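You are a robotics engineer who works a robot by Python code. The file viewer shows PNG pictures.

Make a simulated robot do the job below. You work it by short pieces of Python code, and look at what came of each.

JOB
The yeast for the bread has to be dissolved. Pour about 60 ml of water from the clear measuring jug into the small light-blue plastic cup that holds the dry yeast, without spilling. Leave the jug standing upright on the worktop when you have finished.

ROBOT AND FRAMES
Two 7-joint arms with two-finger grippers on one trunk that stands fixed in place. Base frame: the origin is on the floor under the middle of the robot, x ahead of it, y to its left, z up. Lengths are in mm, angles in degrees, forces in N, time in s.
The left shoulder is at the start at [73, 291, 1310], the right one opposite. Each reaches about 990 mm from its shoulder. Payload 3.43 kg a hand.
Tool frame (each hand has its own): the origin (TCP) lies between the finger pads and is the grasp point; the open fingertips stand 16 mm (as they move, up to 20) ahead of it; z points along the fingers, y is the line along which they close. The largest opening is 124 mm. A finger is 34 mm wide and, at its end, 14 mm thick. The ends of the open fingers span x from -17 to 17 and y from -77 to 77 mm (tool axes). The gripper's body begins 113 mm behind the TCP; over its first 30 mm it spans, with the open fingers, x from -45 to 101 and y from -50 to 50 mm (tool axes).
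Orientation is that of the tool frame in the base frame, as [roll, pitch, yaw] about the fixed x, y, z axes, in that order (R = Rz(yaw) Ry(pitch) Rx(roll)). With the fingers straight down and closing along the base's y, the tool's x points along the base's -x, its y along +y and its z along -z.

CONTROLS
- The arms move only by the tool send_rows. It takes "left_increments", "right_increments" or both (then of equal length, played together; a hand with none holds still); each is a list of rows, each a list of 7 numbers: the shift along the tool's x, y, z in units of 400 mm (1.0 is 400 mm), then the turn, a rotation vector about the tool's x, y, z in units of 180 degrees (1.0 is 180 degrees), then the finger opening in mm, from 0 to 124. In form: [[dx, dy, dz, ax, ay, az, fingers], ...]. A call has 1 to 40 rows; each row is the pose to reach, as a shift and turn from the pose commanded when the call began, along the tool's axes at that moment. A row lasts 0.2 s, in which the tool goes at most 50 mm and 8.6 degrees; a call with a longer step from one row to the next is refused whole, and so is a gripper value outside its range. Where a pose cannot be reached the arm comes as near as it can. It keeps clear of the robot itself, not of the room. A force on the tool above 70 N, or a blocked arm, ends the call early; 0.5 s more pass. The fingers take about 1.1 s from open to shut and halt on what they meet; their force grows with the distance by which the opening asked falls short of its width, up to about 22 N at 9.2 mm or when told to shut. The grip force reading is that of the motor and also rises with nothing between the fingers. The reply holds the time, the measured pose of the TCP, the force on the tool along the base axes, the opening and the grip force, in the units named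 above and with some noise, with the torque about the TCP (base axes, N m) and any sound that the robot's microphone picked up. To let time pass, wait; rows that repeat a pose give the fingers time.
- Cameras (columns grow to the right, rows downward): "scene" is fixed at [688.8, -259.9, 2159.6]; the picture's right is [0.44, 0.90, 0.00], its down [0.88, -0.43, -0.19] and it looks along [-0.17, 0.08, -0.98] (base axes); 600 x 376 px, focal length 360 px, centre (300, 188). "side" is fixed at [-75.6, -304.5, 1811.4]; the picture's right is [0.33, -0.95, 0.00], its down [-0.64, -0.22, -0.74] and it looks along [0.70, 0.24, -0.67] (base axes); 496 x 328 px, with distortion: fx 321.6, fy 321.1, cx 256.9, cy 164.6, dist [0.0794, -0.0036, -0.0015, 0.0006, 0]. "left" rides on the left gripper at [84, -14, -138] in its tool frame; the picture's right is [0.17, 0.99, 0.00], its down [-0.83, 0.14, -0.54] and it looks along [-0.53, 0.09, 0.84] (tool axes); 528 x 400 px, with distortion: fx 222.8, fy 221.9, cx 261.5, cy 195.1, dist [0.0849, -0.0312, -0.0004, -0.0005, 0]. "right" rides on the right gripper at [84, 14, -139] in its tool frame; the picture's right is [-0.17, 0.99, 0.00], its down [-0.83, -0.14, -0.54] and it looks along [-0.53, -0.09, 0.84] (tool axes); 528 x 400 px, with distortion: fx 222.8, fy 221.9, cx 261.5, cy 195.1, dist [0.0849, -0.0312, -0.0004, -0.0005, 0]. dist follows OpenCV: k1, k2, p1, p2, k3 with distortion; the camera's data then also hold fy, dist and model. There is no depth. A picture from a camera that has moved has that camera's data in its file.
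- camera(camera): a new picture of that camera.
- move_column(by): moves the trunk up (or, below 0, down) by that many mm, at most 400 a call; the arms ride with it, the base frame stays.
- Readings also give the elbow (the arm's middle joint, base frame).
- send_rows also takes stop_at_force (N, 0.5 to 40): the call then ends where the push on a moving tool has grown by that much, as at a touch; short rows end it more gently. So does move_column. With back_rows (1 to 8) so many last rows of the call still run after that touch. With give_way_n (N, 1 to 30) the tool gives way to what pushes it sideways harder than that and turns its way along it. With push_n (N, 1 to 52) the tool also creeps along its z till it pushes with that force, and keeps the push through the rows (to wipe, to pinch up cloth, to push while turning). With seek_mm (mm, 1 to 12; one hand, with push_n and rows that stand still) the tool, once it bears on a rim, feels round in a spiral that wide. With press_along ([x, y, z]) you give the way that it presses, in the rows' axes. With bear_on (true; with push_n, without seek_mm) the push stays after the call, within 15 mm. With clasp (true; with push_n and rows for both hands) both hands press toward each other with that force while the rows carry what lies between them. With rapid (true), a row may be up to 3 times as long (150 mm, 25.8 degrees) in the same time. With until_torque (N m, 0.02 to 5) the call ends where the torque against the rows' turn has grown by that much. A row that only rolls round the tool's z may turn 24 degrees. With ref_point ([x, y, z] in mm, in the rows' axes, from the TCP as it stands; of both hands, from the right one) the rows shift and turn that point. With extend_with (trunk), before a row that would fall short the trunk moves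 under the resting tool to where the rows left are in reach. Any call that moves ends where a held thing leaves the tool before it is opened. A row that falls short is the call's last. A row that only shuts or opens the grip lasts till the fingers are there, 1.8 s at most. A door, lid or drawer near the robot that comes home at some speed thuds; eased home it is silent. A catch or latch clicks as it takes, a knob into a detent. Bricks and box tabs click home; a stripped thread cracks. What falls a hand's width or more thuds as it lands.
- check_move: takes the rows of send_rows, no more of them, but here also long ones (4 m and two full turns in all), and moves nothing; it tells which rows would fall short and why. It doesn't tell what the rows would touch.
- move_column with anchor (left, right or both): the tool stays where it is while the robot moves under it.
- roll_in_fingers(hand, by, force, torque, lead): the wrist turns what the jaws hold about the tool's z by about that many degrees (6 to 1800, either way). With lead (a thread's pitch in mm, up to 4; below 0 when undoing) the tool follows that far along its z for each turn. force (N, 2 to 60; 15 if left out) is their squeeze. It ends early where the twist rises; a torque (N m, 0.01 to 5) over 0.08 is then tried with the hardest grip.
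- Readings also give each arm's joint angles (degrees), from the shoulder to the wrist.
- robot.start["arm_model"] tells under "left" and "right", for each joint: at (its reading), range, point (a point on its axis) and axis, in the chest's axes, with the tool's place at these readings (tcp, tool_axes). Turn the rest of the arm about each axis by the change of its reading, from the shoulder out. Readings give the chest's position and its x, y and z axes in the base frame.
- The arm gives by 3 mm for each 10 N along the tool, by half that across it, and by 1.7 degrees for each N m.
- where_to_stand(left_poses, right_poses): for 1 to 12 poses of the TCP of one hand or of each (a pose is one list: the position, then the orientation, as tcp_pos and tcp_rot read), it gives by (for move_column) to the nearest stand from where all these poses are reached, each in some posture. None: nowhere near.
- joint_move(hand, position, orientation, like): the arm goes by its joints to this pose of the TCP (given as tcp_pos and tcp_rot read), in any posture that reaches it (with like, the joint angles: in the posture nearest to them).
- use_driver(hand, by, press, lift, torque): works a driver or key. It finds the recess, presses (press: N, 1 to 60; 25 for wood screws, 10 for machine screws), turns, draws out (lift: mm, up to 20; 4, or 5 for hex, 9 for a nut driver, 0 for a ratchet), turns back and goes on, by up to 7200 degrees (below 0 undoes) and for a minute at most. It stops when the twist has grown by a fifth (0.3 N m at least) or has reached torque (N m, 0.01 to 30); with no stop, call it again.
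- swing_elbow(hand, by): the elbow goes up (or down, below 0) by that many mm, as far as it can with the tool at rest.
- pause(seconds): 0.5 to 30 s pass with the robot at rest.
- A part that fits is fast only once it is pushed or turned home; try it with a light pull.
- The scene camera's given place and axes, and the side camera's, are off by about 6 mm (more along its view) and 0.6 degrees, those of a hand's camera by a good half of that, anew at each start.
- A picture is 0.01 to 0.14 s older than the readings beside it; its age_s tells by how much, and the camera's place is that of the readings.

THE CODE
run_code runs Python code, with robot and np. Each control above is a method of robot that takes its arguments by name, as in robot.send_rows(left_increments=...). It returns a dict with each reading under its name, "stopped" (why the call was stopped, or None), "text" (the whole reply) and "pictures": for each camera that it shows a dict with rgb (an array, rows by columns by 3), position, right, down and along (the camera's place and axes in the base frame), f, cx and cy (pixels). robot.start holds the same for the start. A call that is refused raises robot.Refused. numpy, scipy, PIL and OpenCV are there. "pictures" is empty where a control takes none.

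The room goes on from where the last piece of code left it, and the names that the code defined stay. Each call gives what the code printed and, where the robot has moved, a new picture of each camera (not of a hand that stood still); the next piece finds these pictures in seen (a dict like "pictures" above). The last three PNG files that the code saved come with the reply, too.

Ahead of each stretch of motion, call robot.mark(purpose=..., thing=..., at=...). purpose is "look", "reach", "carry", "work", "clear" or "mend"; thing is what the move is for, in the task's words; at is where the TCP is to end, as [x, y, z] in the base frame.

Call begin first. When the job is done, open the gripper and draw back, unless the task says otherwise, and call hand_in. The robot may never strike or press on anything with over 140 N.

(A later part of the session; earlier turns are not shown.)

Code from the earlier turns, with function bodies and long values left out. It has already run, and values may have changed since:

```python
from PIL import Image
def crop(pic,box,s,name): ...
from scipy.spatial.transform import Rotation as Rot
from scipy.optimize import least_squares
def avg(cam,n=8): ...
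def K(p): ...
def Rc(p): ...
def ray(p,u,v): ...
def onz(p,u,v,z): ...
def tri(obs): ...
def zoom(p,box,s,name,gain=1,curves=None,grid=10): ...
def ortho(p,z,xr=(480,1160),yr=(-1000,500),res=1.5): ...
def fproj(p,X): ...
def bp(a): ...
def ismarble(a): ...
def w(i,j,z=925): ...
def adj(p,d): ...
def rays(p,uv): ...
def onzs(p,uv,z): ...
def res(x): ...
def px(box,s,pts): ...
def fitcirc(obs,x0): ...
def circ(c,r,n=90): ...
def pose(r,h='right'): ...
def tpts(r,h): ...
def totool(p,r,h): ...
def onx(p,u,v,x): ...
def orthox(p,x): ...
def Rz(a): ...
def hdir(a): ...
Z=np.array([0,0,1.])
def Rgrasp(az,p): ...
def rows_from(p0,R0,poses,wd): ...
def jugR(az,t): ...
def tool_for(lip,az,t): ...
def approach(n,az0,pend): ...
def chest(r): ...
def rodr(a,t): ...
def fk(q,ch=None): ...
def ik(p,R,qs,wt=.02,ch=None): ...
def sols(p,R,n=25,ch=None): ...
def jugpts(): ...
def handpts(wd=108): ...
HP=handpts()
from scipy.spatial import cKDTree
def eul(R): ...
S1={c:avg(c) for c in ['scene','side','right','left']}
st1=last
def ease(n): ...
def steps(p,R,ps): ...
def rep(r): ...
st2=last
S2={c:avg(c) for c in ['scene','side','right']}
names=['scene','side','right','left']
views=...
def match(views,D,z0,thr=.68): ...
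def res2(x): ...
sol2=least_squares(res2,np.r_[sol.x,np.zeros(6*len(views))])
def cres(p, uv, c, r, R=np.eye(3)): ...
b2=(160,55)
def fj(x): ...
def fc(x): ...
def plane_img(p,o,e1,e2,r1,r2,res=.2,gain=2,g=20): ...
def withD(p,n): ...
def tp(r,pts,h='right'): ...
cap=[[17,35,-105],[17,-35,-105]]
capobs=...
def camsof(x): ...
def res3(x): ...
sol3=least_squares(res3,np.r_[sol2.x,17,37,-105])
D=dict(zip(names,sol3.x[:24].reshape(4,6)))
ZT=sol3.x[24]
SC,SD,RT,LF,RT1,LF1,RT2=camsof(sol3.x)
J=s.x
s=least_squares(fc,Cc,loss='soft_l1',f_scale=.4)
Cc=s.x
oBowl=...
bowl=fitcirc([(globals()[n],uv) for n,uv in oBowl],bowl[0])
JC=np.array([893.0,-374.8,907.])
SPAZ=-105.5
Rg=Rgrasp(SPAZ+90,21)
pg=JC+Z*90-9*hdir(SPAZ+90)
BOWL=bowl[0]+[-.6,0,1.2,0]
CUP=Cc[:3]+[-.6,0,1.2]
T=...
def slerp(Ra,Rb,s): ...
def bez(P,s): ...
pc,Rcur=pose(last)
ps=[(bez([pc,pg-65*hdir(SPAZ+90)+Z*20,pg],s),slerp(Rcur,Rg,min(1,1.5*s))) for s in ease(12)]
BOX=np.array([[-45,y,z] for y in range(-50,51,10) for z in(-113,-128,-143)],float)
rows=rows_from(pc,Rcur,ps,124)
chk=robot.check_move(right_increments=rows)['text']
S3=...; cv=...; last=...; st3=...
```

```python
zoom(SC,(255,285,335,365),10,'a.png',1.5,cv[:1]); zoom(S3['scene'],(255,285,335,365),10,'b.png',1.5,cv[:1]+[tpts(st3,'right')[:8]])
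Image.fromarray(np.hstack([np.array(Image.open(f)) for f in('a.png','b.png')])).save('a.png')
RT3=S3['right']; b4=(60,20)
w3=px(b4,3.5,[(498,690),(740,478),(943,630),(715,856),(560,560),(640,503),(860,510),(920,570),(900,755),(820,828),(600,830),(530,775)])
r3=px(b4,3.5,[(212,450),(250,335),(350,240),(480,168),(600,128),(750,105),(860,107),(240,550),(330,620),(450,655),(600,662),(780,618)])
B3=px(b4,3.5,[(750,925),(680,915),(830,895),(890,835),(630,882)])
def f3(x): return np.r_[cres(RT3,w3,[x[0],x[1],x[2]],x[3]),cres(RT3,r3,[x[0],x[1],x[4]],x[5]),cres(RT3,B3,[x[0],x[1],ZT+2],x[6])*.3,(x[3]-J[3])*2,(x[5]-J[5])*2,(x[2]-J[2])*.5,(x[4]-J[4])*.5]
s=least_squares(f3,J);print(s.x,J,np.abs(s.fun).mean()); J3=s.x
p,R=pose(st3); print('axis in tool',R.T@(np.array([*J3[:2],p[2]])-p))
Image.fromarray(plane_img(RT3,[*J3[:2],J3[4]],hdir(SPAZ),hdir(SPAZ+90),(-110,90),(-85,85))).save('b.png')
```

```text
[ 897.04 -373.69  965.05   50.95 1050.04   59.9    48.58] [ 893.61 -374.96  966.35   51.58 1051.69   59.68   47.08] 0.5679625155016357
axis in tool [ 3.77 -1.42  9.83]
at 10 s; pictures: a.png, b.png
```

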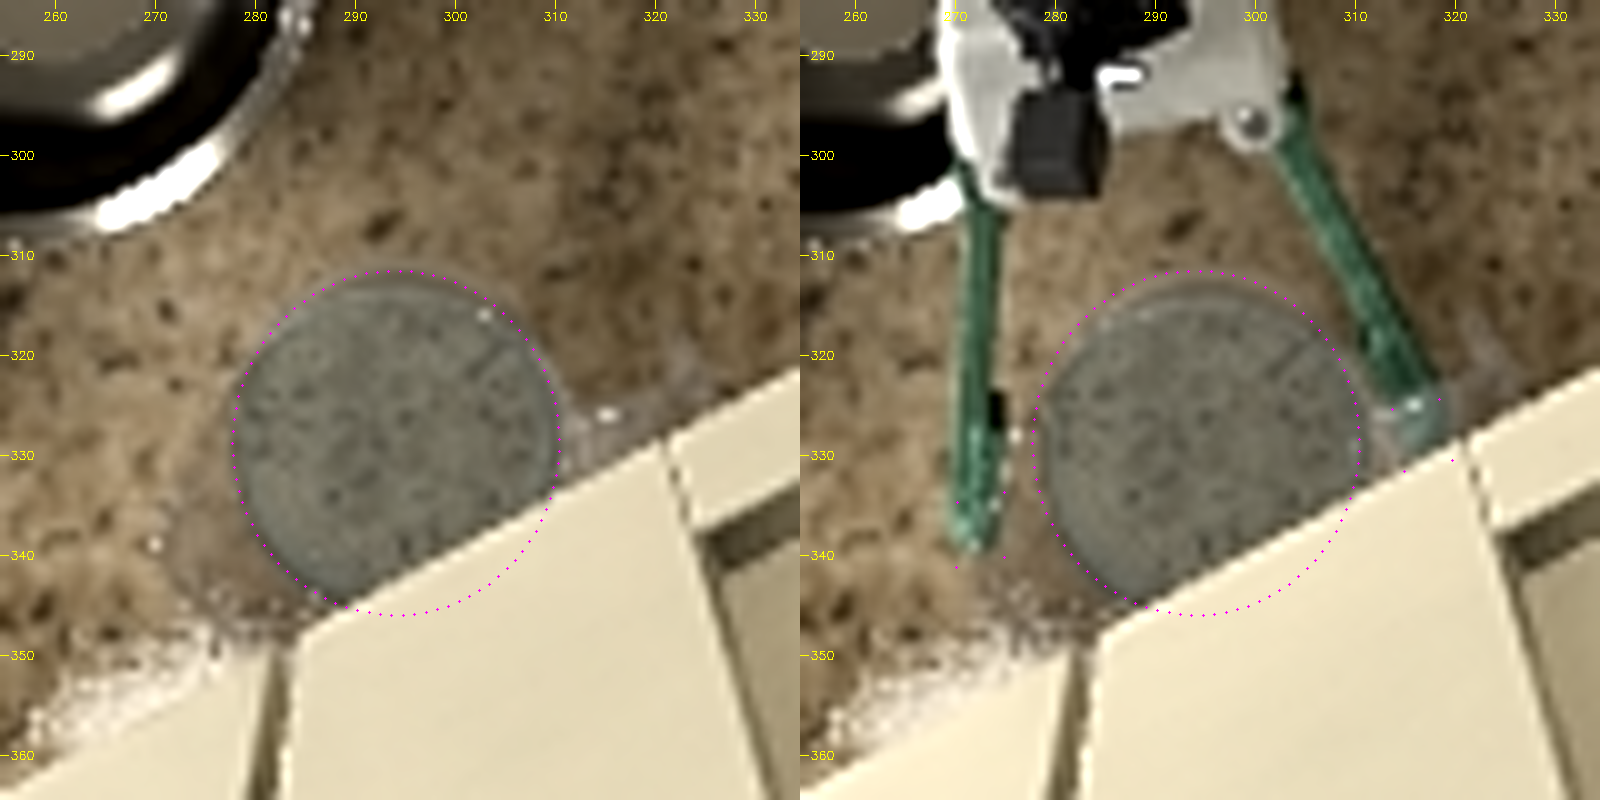

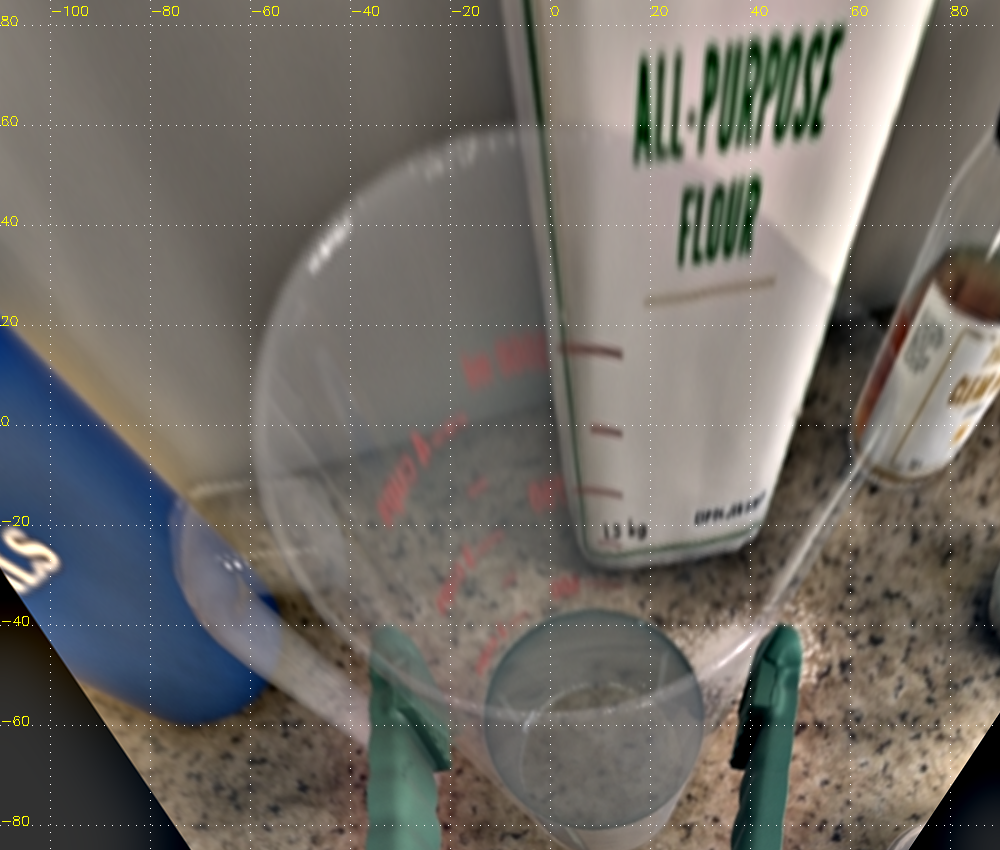

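```python
robot.mark(purpose='reach',thing='clear measuring jug',at=[round(float(v)) for v in pose(last)[0]])
GW=85
last=robot.send_rows(right_increments=[[0,0,0,0,0,0,GW]]); rep(last); st4=last
S4={c:withD(avg(c),c) for c in ['scene','right']}
cv=[circ([*J3[:2],J3[2]],J3[3]),circ([*J3[:2],J3[4]],J3[5])]
zoom(S4['right'],(60,20,460,340),3.5,'a.png',1.3,cv,grid=20)
zoom(S4['scene'],(255,285,335,365),10,'b.png',1.5,cv[:1])
```

```text
None {'time_s': 11.0, 'tcp_pos': [886.0, -372.0, 995.7], 'tcp_rot': [-179.6, -69.1, -15.6], 'ft_force': [0.8, -1.3, 1.1], 'mean force': [-0.07, -0.75, 0.09], 'wrist_torque': [-0.05, -0.02, -0.02], 'width': 121.0, 'gripper_force': 21.7, 'joint angles': [-48.0, 144.0, 59.5, 83.9, -25.8, -49.4, -42.7], 'elbow': [417.6, -495.2, 1246.5], "right joints allow a turn about the tool's z of": [240.0, -130.0], 'trunk travel left (down, up)': [-365.0, 226.0], 'chest position': [74.4, -0.0, 1221.1]}
at 11 s; pictures: scene, side, a.png, b.png
```

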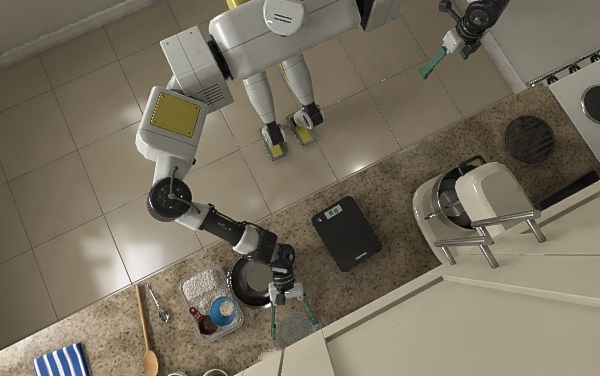

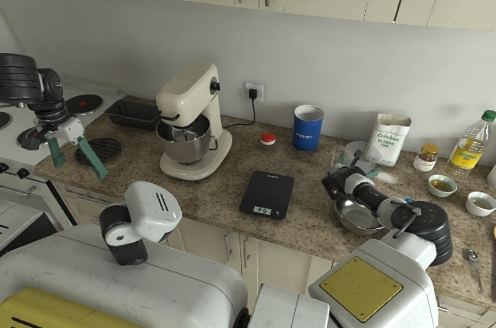

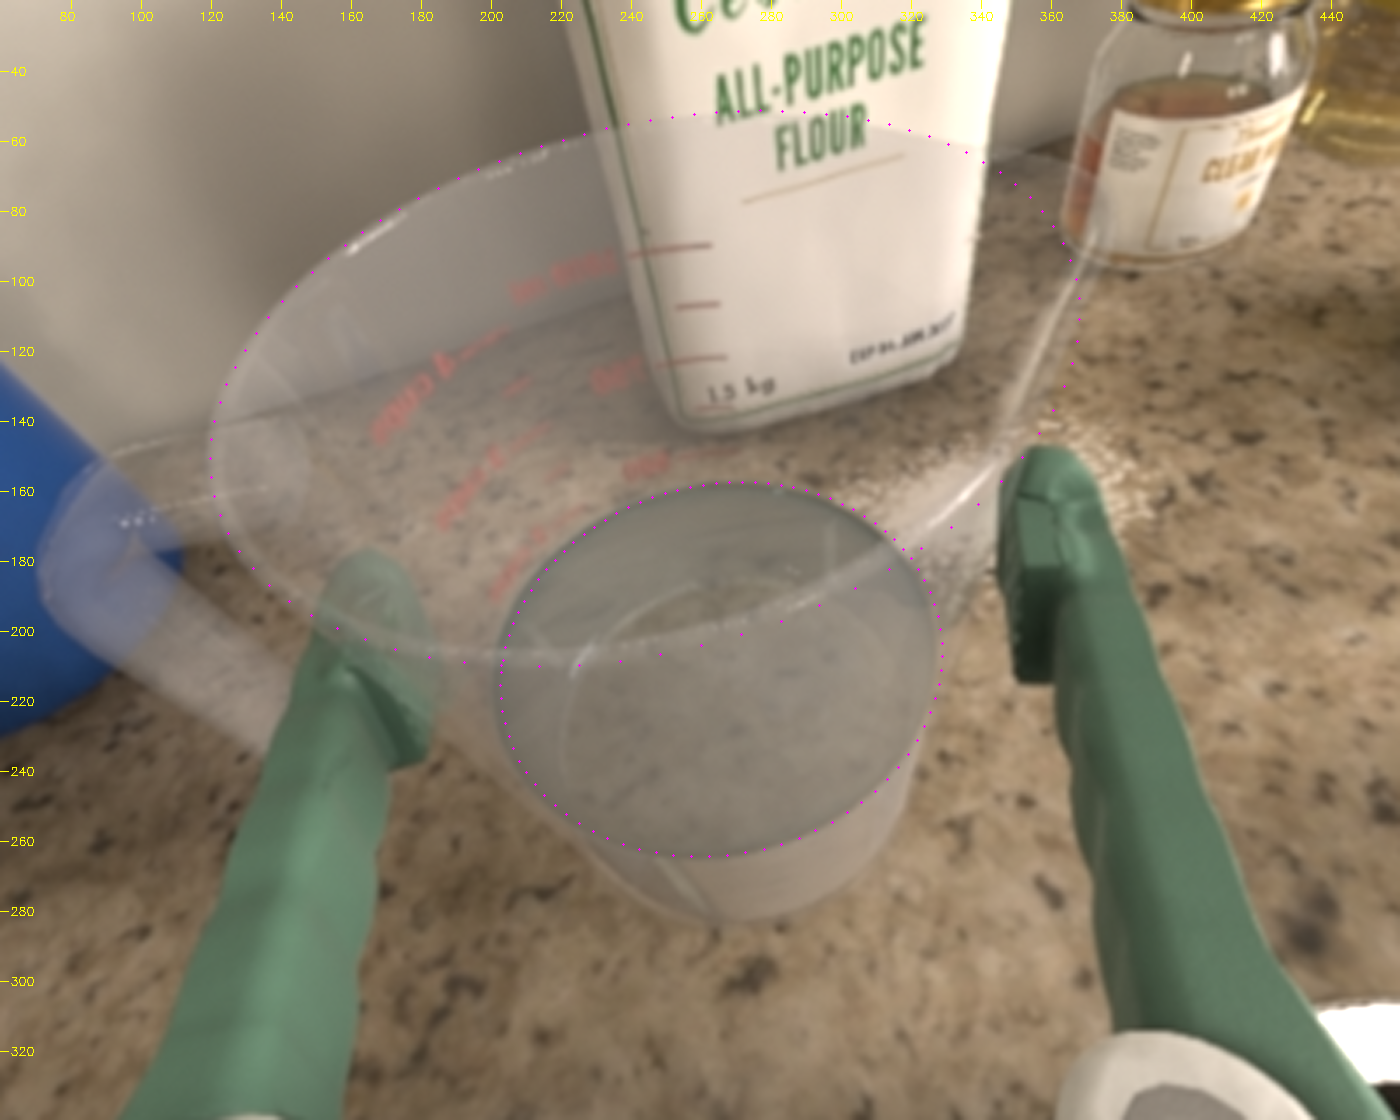

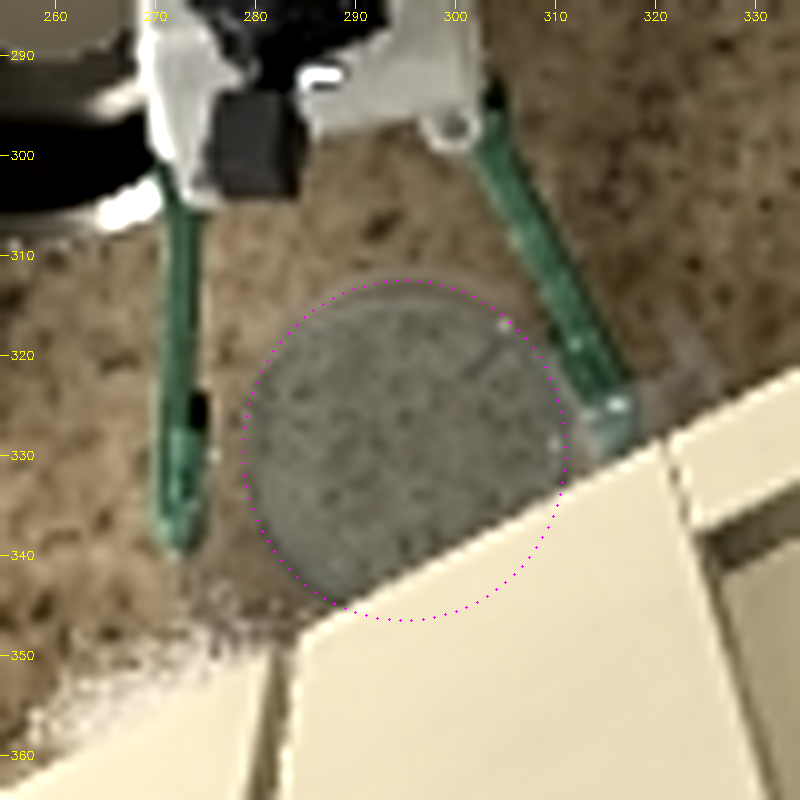

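```python
pc,Rcur=pose(last)
ps=[(pc+Z*25*s,Rcur) for s in ease(6)]
robot.mark(purpose='carry',thing='clear measuring jug',at=[round(float(v)) for v in ps[-1][0]])
last=robot.send_rows(right_increments=rows_from(pc,Rcur,ps,GW)); rep(last); st5=last
S5={c:withD(avg(c),c) for c in ['scene','right']}
def ride(X,ra,rb):
    pa,Ra=pose(ra);pb,Rb=pose(rb); return pb+(X-pa)@Ra@Rb.T
zoom(S5['right'],(60,20,460,340),3.5,'a.png',1.3,[ride(c,st4,st5) for c in cv],grid=20)
```

```text
None {'time_s': 12.8, 'tcp_pos': [885.4, -372.5, 1022.2], 'tcp_rot': [-179.7, -68.9, -15.5], 'ft_force': [0.7, 0.2, -5.4], 'wrist_torque': [0.03, 0.07, -0.02], 'width': 121.0, 'gripper_force': 21.6, 'joint angles': [-45.6, 143.3, 61.0, 85.1, -29.8, -48.4, -41.6], 'elbow': [414.0, -497.7, 1261.8], "right joints allow a turn about the tool's z of": [240.0, -130.0], 'trunk travel left (down, up)': [-365.0, 226.0], 'chest position': [73.9, -0.6, 1221.9]}
at 13 s; pictures: scene, right, side, a.png
```

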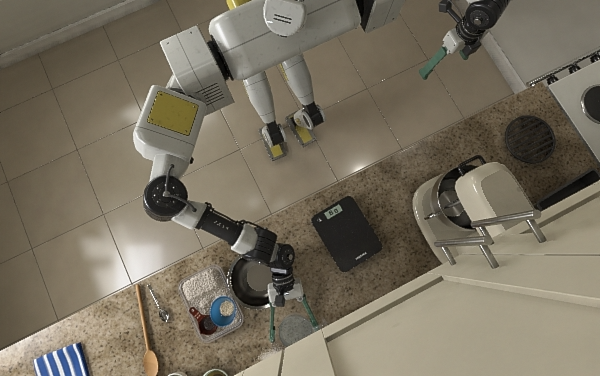

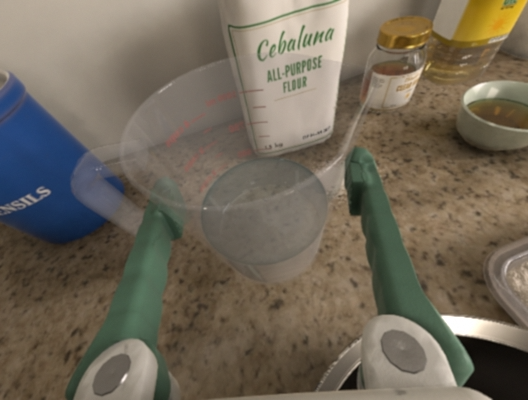

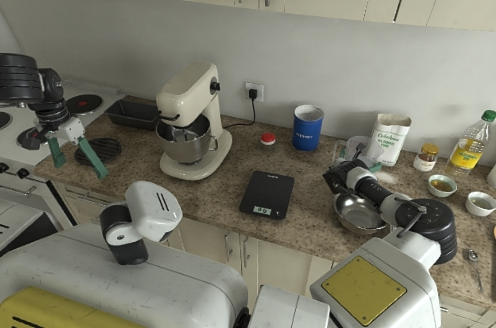

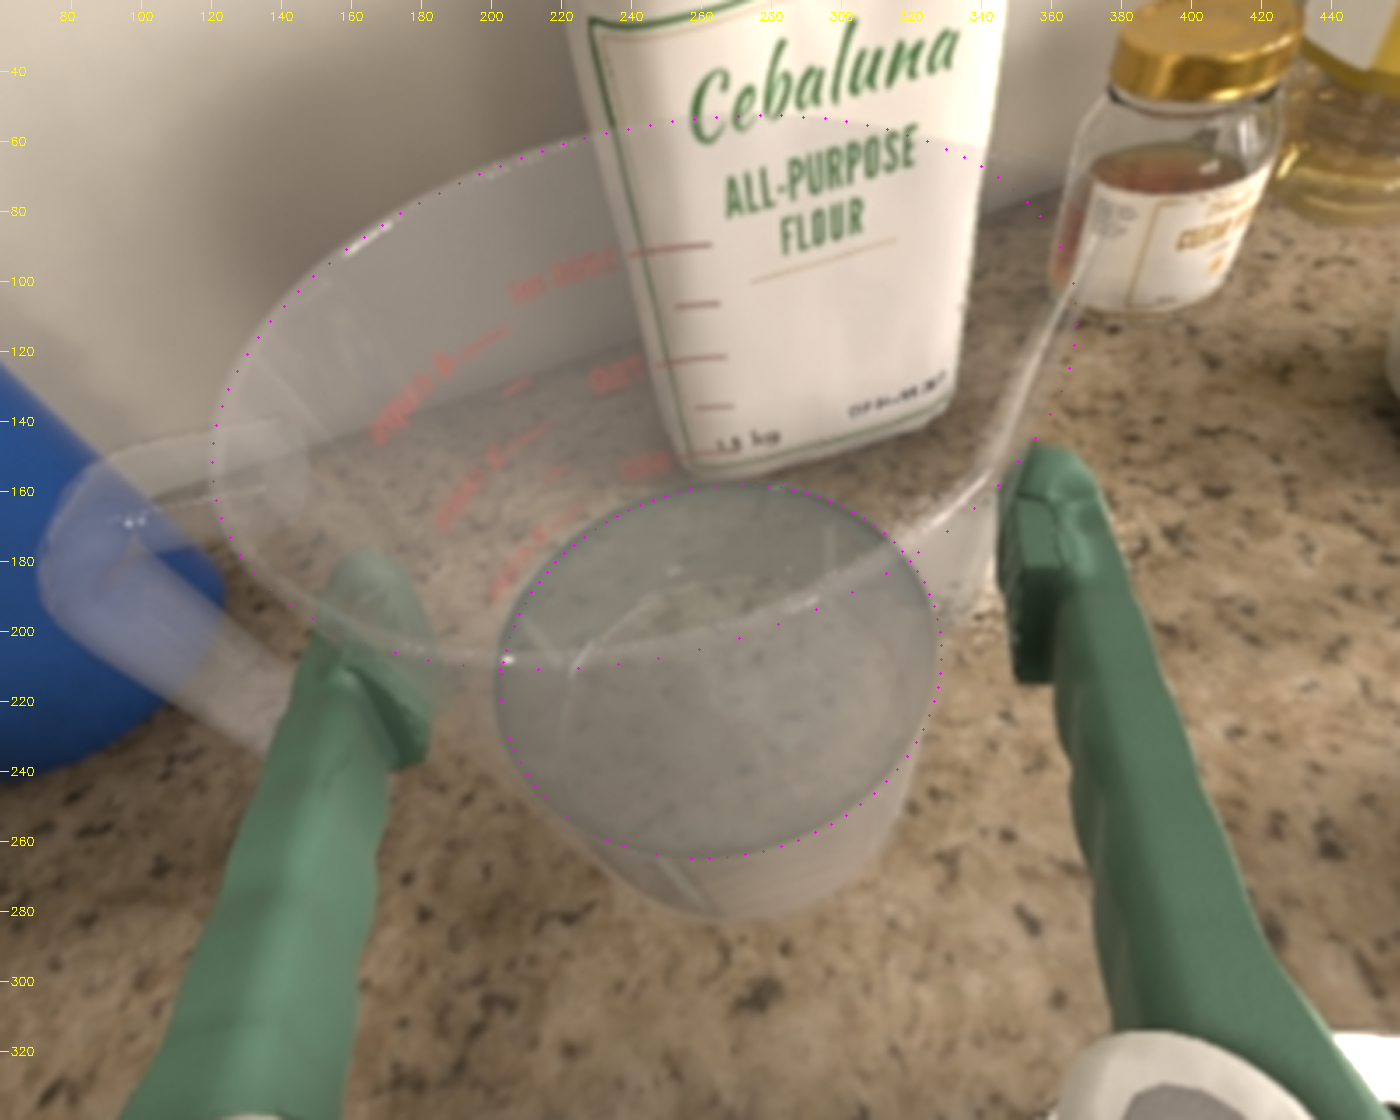

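```python
RT4=S4['right']; RT5=S5['right']
w4=px(b4,3.5,[(493,690),(740,481),(938,635),(715,856),(560,558),(640,505),(860,517),(915,574),(897,755),(820,827),(600,832),(527,778)])
r4=px(b4,3.5,[(210,452),(250,335),(350,243),(480,170),(600,131),(750,110),(860,114),(238,550),(330,623),(450,658),(600,663),(780,615)])
B4=px(b4,3.5,[(740,923),(680,915),(830,888),(885,832),(628,885)])
def f4(x): return np.r_[cres(RT4,w4,[x[0],x[1],x[2]],x[3]),cres(RT4,r4,[x[0],x[1],x[4]],x[5]),cres(RT4,B4,[x[0],x[1],ZT+2],x[6])*.3,(x[3]-J[3])*2,(x[5]-J[5])*2,(x[2]-J[2])*.5,(x[4]-J[4])*.5]
s=least_squares(f4,J);print(s.x,np.abs(s.fun).mean()); J4=s.x
from scipy.optimize import brentq
def rin(z): return J4[3]+(z-J4[2])*(J4[5]-2.3-J4[3])/(J4[4]-J4[2])
for ml,q in ((1000,(700,245)),(900,(710,304)),(800,(715,357)),(700,(720,406)),(600,(720,451))):
    o,d=ray(RT4,*px(b4,3.5,[q])[0]); f=lambda t: np.linalg.norm((o+d*t)[:2]-J4[:2])-rin((o+d*t)[2])-2.2
    t0=np.dot(J4[:2]-o[:2],d[:2])/np.dot(d[:2],d[:2]); X=o+d*brentq(f,t0,400)
    zz=np.linspace(J4[2],X[2],200); print(ml,X,'=> now',ml-np.trapezoid(np.pi*rin(zz)**2,zz)/1000)
zz=np.linspace(ZT+3,J4[2],200);print(np.trapezoid(np.pi*rin(zz)**2,zz)/1000,rin(ZT+3))
dz=pose(st5)[0]-pose(st4)[0]
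Image.fromarray(np.hstack([plane_img(RT4,[*J4[:2],J4[4]],hdir(SPAZ),hdir(SPAZ+90),(10,90),(-60,60),.12,4,10),plane_img(RT5,np.array([*J4[:2],J4[4]])+dz,hdir(SPAZ),hdir(SPAZ+90),(10,90),(-60,60),.12,4,10)])).save('a.png')
zoom(S5['scene'],(255,295,335,365),14,'b.png',2)
```

```text
[ 897.69 -373.14  964.66   51.   1049.96   59.81   48.14] 0.6083894592456023
1000 [ 949.65 -398.75 1026.74] => now 444.2733421316144
900 [ 948.66 -398.55 1013.89] => now 467.47780482570334
800 [ 948.07 -397.49 1000.9 ] => now 487.618325854048
700 [ 947.42 -396.47  987.37] => now 508.095932578085
600 [ 947.23 -394.3   973.53] => now 526.5653464885208
418.3509563061619 46.74600618152204
at 13 s; pictures: a.png, b.png
```

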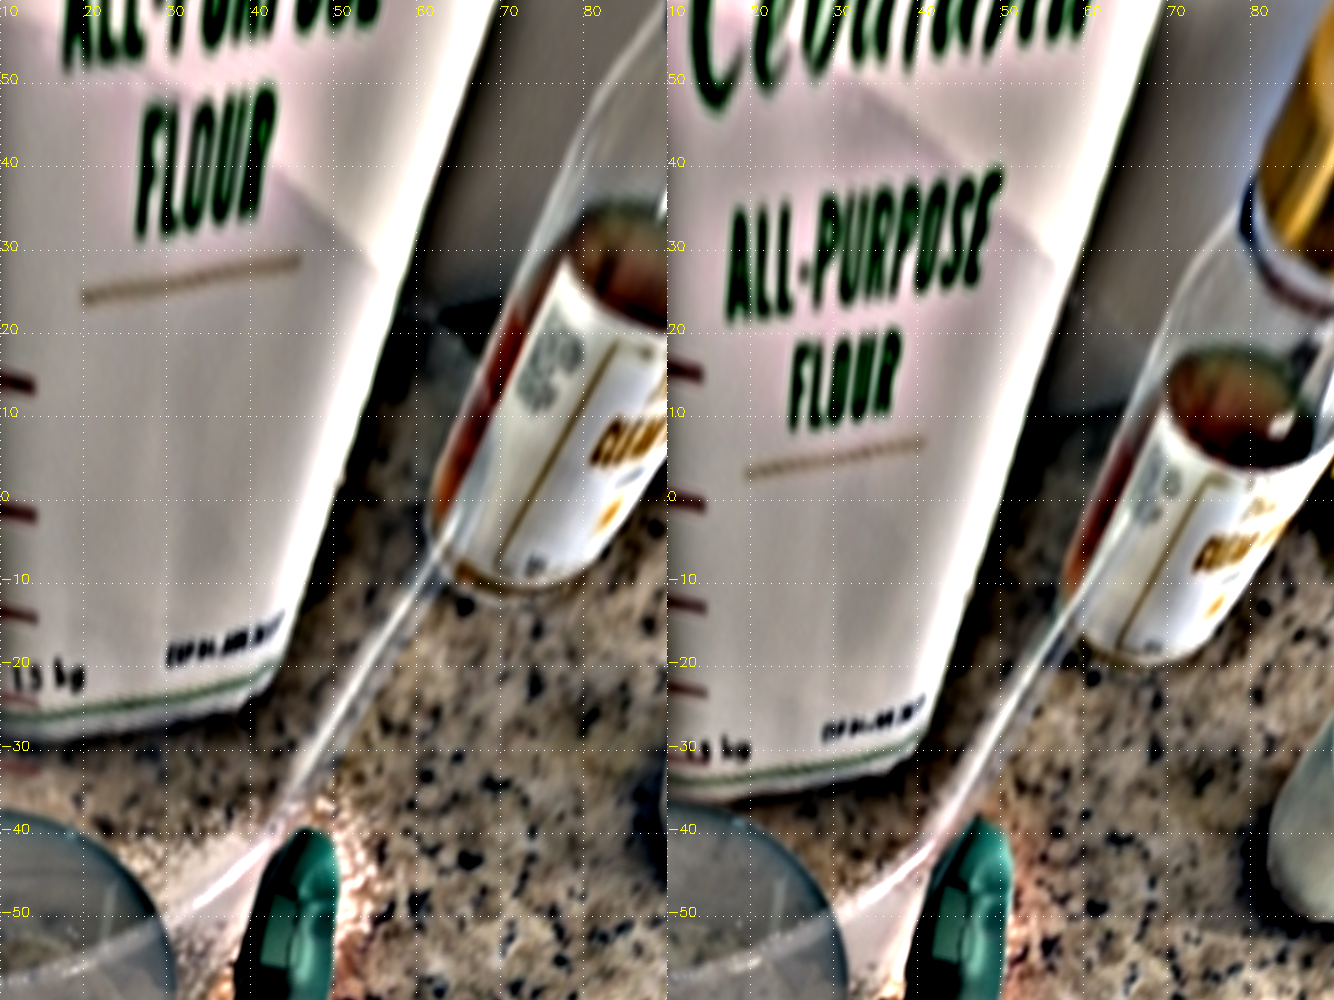

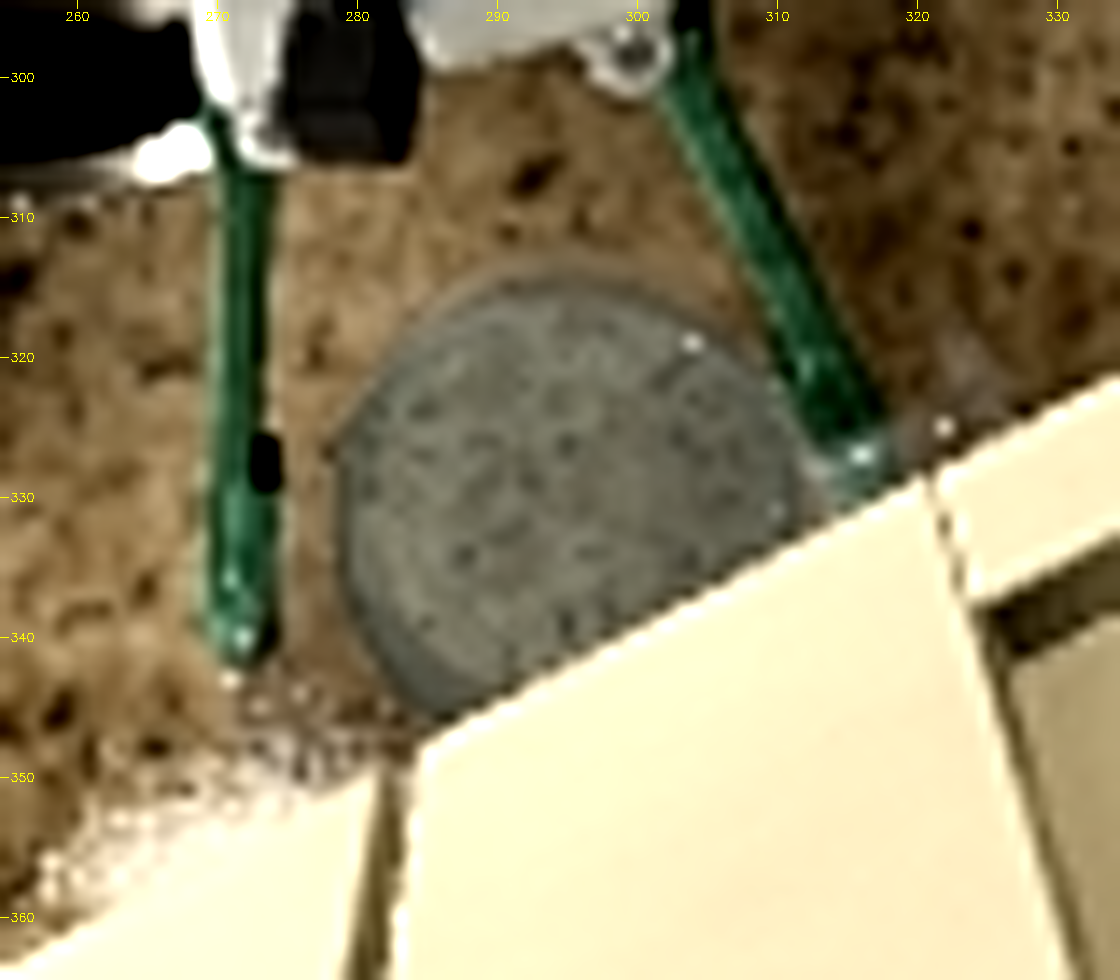

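```python
pg,Rg=pose(st4); JC=np.array([*J4[:2],ZT]); SPAZ=-100.; Rj0=Rz(SPAZ); LIP=np.array([70,0,J4[4]-ZT]); print(LIP)
gx,gy,gz=np.meshgrid(np.arange(-60,72,1.),np.arange(-60,61,1.),np.arange(2.5,LIP[2],1.),indexing='ij')
sp=10.5*np.clip((gz-112)/32,0,1)**1.5*np.clip(1-abs(np.arctan2(gy,gx))/.6,0,1)
m=np.hypot(gx,gy)<rin(gz+ZT)+.5+sp; VX,VZ=gx[m],gz[m]
def Vcap(t,rl=68.5,head=0):
    t=np.radians(t); d=-(VX-rl)*np.sin(t)+(VZ-LIP[2])*np.cos(t); return np.clip(head-d+.5,0,1).sum()/1000
print('V0',np.clip(J4[2]-ZT-VZ+.5,0,1).sum()/1000)
for t in range(46,64): print(t,round(Vcap(t)),round(Vcap(t,57.5)),round(Vcap(t,head=1)-Vcap(t),1))
HP=handpts(121); JP=jugpts(); JP[JP[:,0]==97,0]=-97; JP[:,2]*=144/142
BOWL=bowl[0].copy(); CUP=Cc[:3].copy()
T=cKDTree(np.vstack([circ(BOWL[:3],96,300),circ(BOWL[:3],87,300),circ(BOWL[:3]-Z*15,84,150),circ(BOWL[:3]-Z*35,75,150),circ(BOWL[:3]-Z*55,58,150),circ(CUP,46,150),circ(CUP-Z*20,39,100)]))
def jug_of(p,R):
    Rj=R@Rg.T@Rj0; return p+R@Rg.T@(JC-pg),Rj
def clr(p,R):
    o,Rj=jug_of(p,R); return round(T.query(o+JP@Rj.T)[0].min()),round(T.query(p+HP@R.T)[0].min()),round(T.query(p+BOX@R.T)[0].min())
for paz in(-80,-75,-70):
    print(paz,[clr(*tool_for(CUP+Z*h_-hdir(paz)*10,paz,t)) for h_,t in((42,55),(42,52),(48,52),(50,49),(56,45),(75,35),(115,20))])
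```

```text
[ 70.     0.   144.01]
V0 434.03400036226276
46 577 681 13.1
47 556 663 13.2
48 535 645 13.4
49 513 626 13.5
50 490 607 13.7
51 466 587 13.9
52 443 566 13.9
53 419 545 13.8
54 395 523 13.7
55 371 500 13.5
56 348 477 13.3
57 325 454 13.0
58 303 432 12.7
59 281 409 12.4
60 260 387 12.1
61 240 365 11.7
62 220 344 11.3
63 201 323 10.9
-80 [(25, 3, 59), (22, 3, 57), (25, 7, 60), (23, 6, 60), (23, 4, 61), (22, 8, 69), (15, 43, 92)]
-75 [(26, 2, 68), (23, 3, 66), (28, 7, 69), (26, 4, 69), (26, 2, 70), (25, 8, 77), (17, 43, 98)]
-70 [(26, 3, 77), (22, 1, 76), (27, 4, 79), (25, 2, 78), (25, 0, 80), (23, 8, 86), (15, 43, 104)]
at 13 s; pictures: none, as the robot has not moved
```

```python
PAZ=-76
def liph(t): return 52+max(0,52-t)*1.3
def pourpose(t,off=np.zeros(3)): return tool_for(CUP+Z*liph(t)-hdir(PAZ)*15+off,PAZ,t)
print([(t,clr(*pourpose(t))) for t in(44,48,52,56,60,63)])
pc,Rcur=pose(last); pe,Re=pourpose(44); print(pe)
def sm(x): x=np.clip(x,0,1); return x*x*(3-2*x)
def carry(s,pa,pb,tb):
    p=bez([pa,pa+np.array([0,0,0])+Z*(1125-pa[2]),np.array([745,-400,1140]),np.array([690,-420,1105]),pb],s)
    Rj=jugR(SPAZ+(PAZ-SPAZ)*sm(s/.8),tb*sm((s-.35)/.65))
    return p,Rj@Rj0.T@Rg
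n=32; ss=ease(n)
ps=[carry(s,pc,pe,44) for s in ss]
print(steps(pc,Rcur,ps))
for (p,R),s in zip(ps,ss): print(p.round(),round(44*sm((s-.35)/.65)),clr(p,R))
print(robot.check_move(right_increments=rows_from(pc,Rcur,ps+[pourpose(t) for t in (50,56,63)],GW))['text'])
```

```text
[(44, (32, 8, 70)), (48, (32, 11, 69)), (52, (33, 10, 68)), (56, (38, 14, 71)), (60, (43, 18, 74)), (63, (46, 21, 76))]
[ 705.4  -453.62 1052.44]
(np.float64(12.299151884696363), np.float64(3.604179207738186))
[ 885. -373. 1026.] 0 (50, 54, 45)
[ 885. -373. 1032.] 0 (50, 59, 52)
[ 883. -373. 1042.] 0 (49, 67, 61)
[ 880. -374. 1054.] 0 (46, 76, 73)
[ 875. -375. 1064.] 0 (42, 85, 84)
[ 868. -376. 1074.] 0 (36, 92, 93)
[ 861. -378. 1082.] 0 (31, 97, 102)
[ 853. -379. 1090.] 0 (29, 102, 109)
[ 844. -381. 1096.] 0 (29, 105, 115)
[ 834. -384. 1101.] 0 (32, 108, 121)
[ 824. -386. 1106.] 0 (37, 109, 125)
[ 814. -388. 1109.] 0 (40, 111, 129)
[ 803. -391. 1112.] 1 (42, 111, 132)
[ 793. -394. 1113.] 2 (43, 110, 135)
[ 783. -397. 1114.] 4 (43, 109, 135)
[ 773. -400. 1115.] 6 (41, 105, 132)
[ 763. -403. 1114.] 9 (39, 101, 128)
[ 754. -406. 1113.] 12 (37, 96, 124)
[ 745. -409. 1111.] 15 (35, 91, 120)
[ 737. -413. 1108.] 18 (34, 84, 116)
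[ 730. -416. 1105.] 22 (34, 78, 111)
[ 723. -420. 1102.] 25 (35, 71, 107)
[ 718. -423. 1097.] 29 (36, 64, 102)
[ 713. -427. 1093.] 32 (36, 57, 98)
[ 709. -431. 1088.] 35 (36, 50, 93)
[ 706. -434. 1082.] 38 (36, 42, 89)
[ 704. -438. 1076.] 40 (36, 35, 84)
[ 703. -443. 1070.] 42 (35, 28, 80)
[ 703. -447. 1063.] 43 (34, 20, 76)
[ 704. -450. 1058.] 44 (33, 14, 73)
[ 705. -452. 1054.] 44 (32, 10, 71)
[ 705. -454. 1052.] 44 (32, 8, 70)
every row is in reach
at 13 s; pictures: scene, side
```

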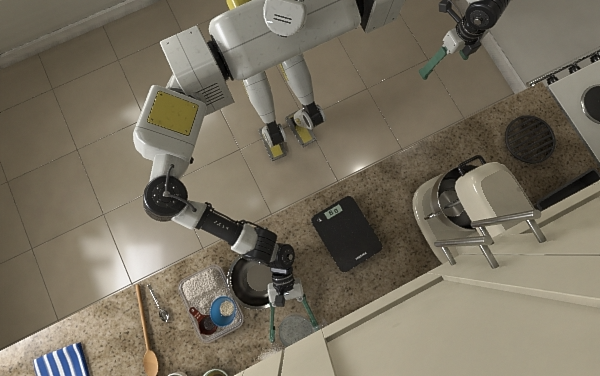

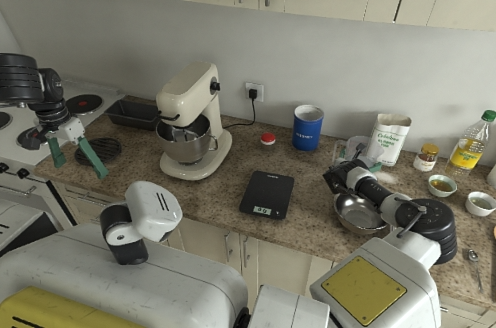

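```python
pe,Re=pourpose(44,Z*12)
ps=[carry(s,pc,pe,44) for s in ease(26)]
robot.mark(purpose='carry',thing='clear measuring jug',at=[round(float(v)) for v in pe])
last=robot.send_rows(right_increments=rows_from(pc,Rcur,ps,GW)); rep(last); st6=last; print(pe,eul(Re))
S6={c:withD(avg(c),c) for c in ['scene','side','right']}
def jugcurves(r):
    o,Rj=jug_of(*pose(r)); return [o+circ([0,0,LIP[2]],59.8)@Rj.T,o+circ([0,0,2],48)@Rj.T,o+Rj@LIP-np.arange(0,130,5)[:,None]*Z]
cc=[circ(Cc[:3],Cc[3]),circ([*Cc[:2],Cc[4]],Cc[5]),circ(BOWL[:3],BOWL[3],200)]
zoom(S6['right'],(60,0,528,340),3.2,'a.png',1.2,jugcurves(st6)+cc,grid=20)
zoom(S6['scene'],(170,230,300,350),8,'b.png',1.2,jugcurves(st6)+cc)
zoom(S6['side'],(330,150,460,260),8,'c.png',1.2,jugcurves(st6)+cc)
```

```text
None {'time_s': 18.4, 'tcp_pos': [706.2, -453.3, 1064.1], 'tcp_rot': [-114.5, -40.6, -48.5], 'ft_force': [0.9, 0.9, -6.1], 'wrist_torque': [-0.11, 0.01, 0.04], 'width': 121.0, 'gripper_force': 21.7, 'joint angles': [-36.2, 97.4, 57.6, 108.4, -6.7, -0.3, -44.3], 'elbow': [168.1, -667.6, 1222.3], "right joints allow a turn about the tool's z of": [210.0, -130.0], 'trunk travel left (down, up)': [-365.0, 226.0], 'chest position': [73.8, -0.7, 1221.8]}
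[ 705.4  -453.62 1064.44] [-114.43394819073775, -40.378067454108795, -48.22138571333476]
at 19 s; pictures: scene, right, side, a.png, b.png, c.png
```

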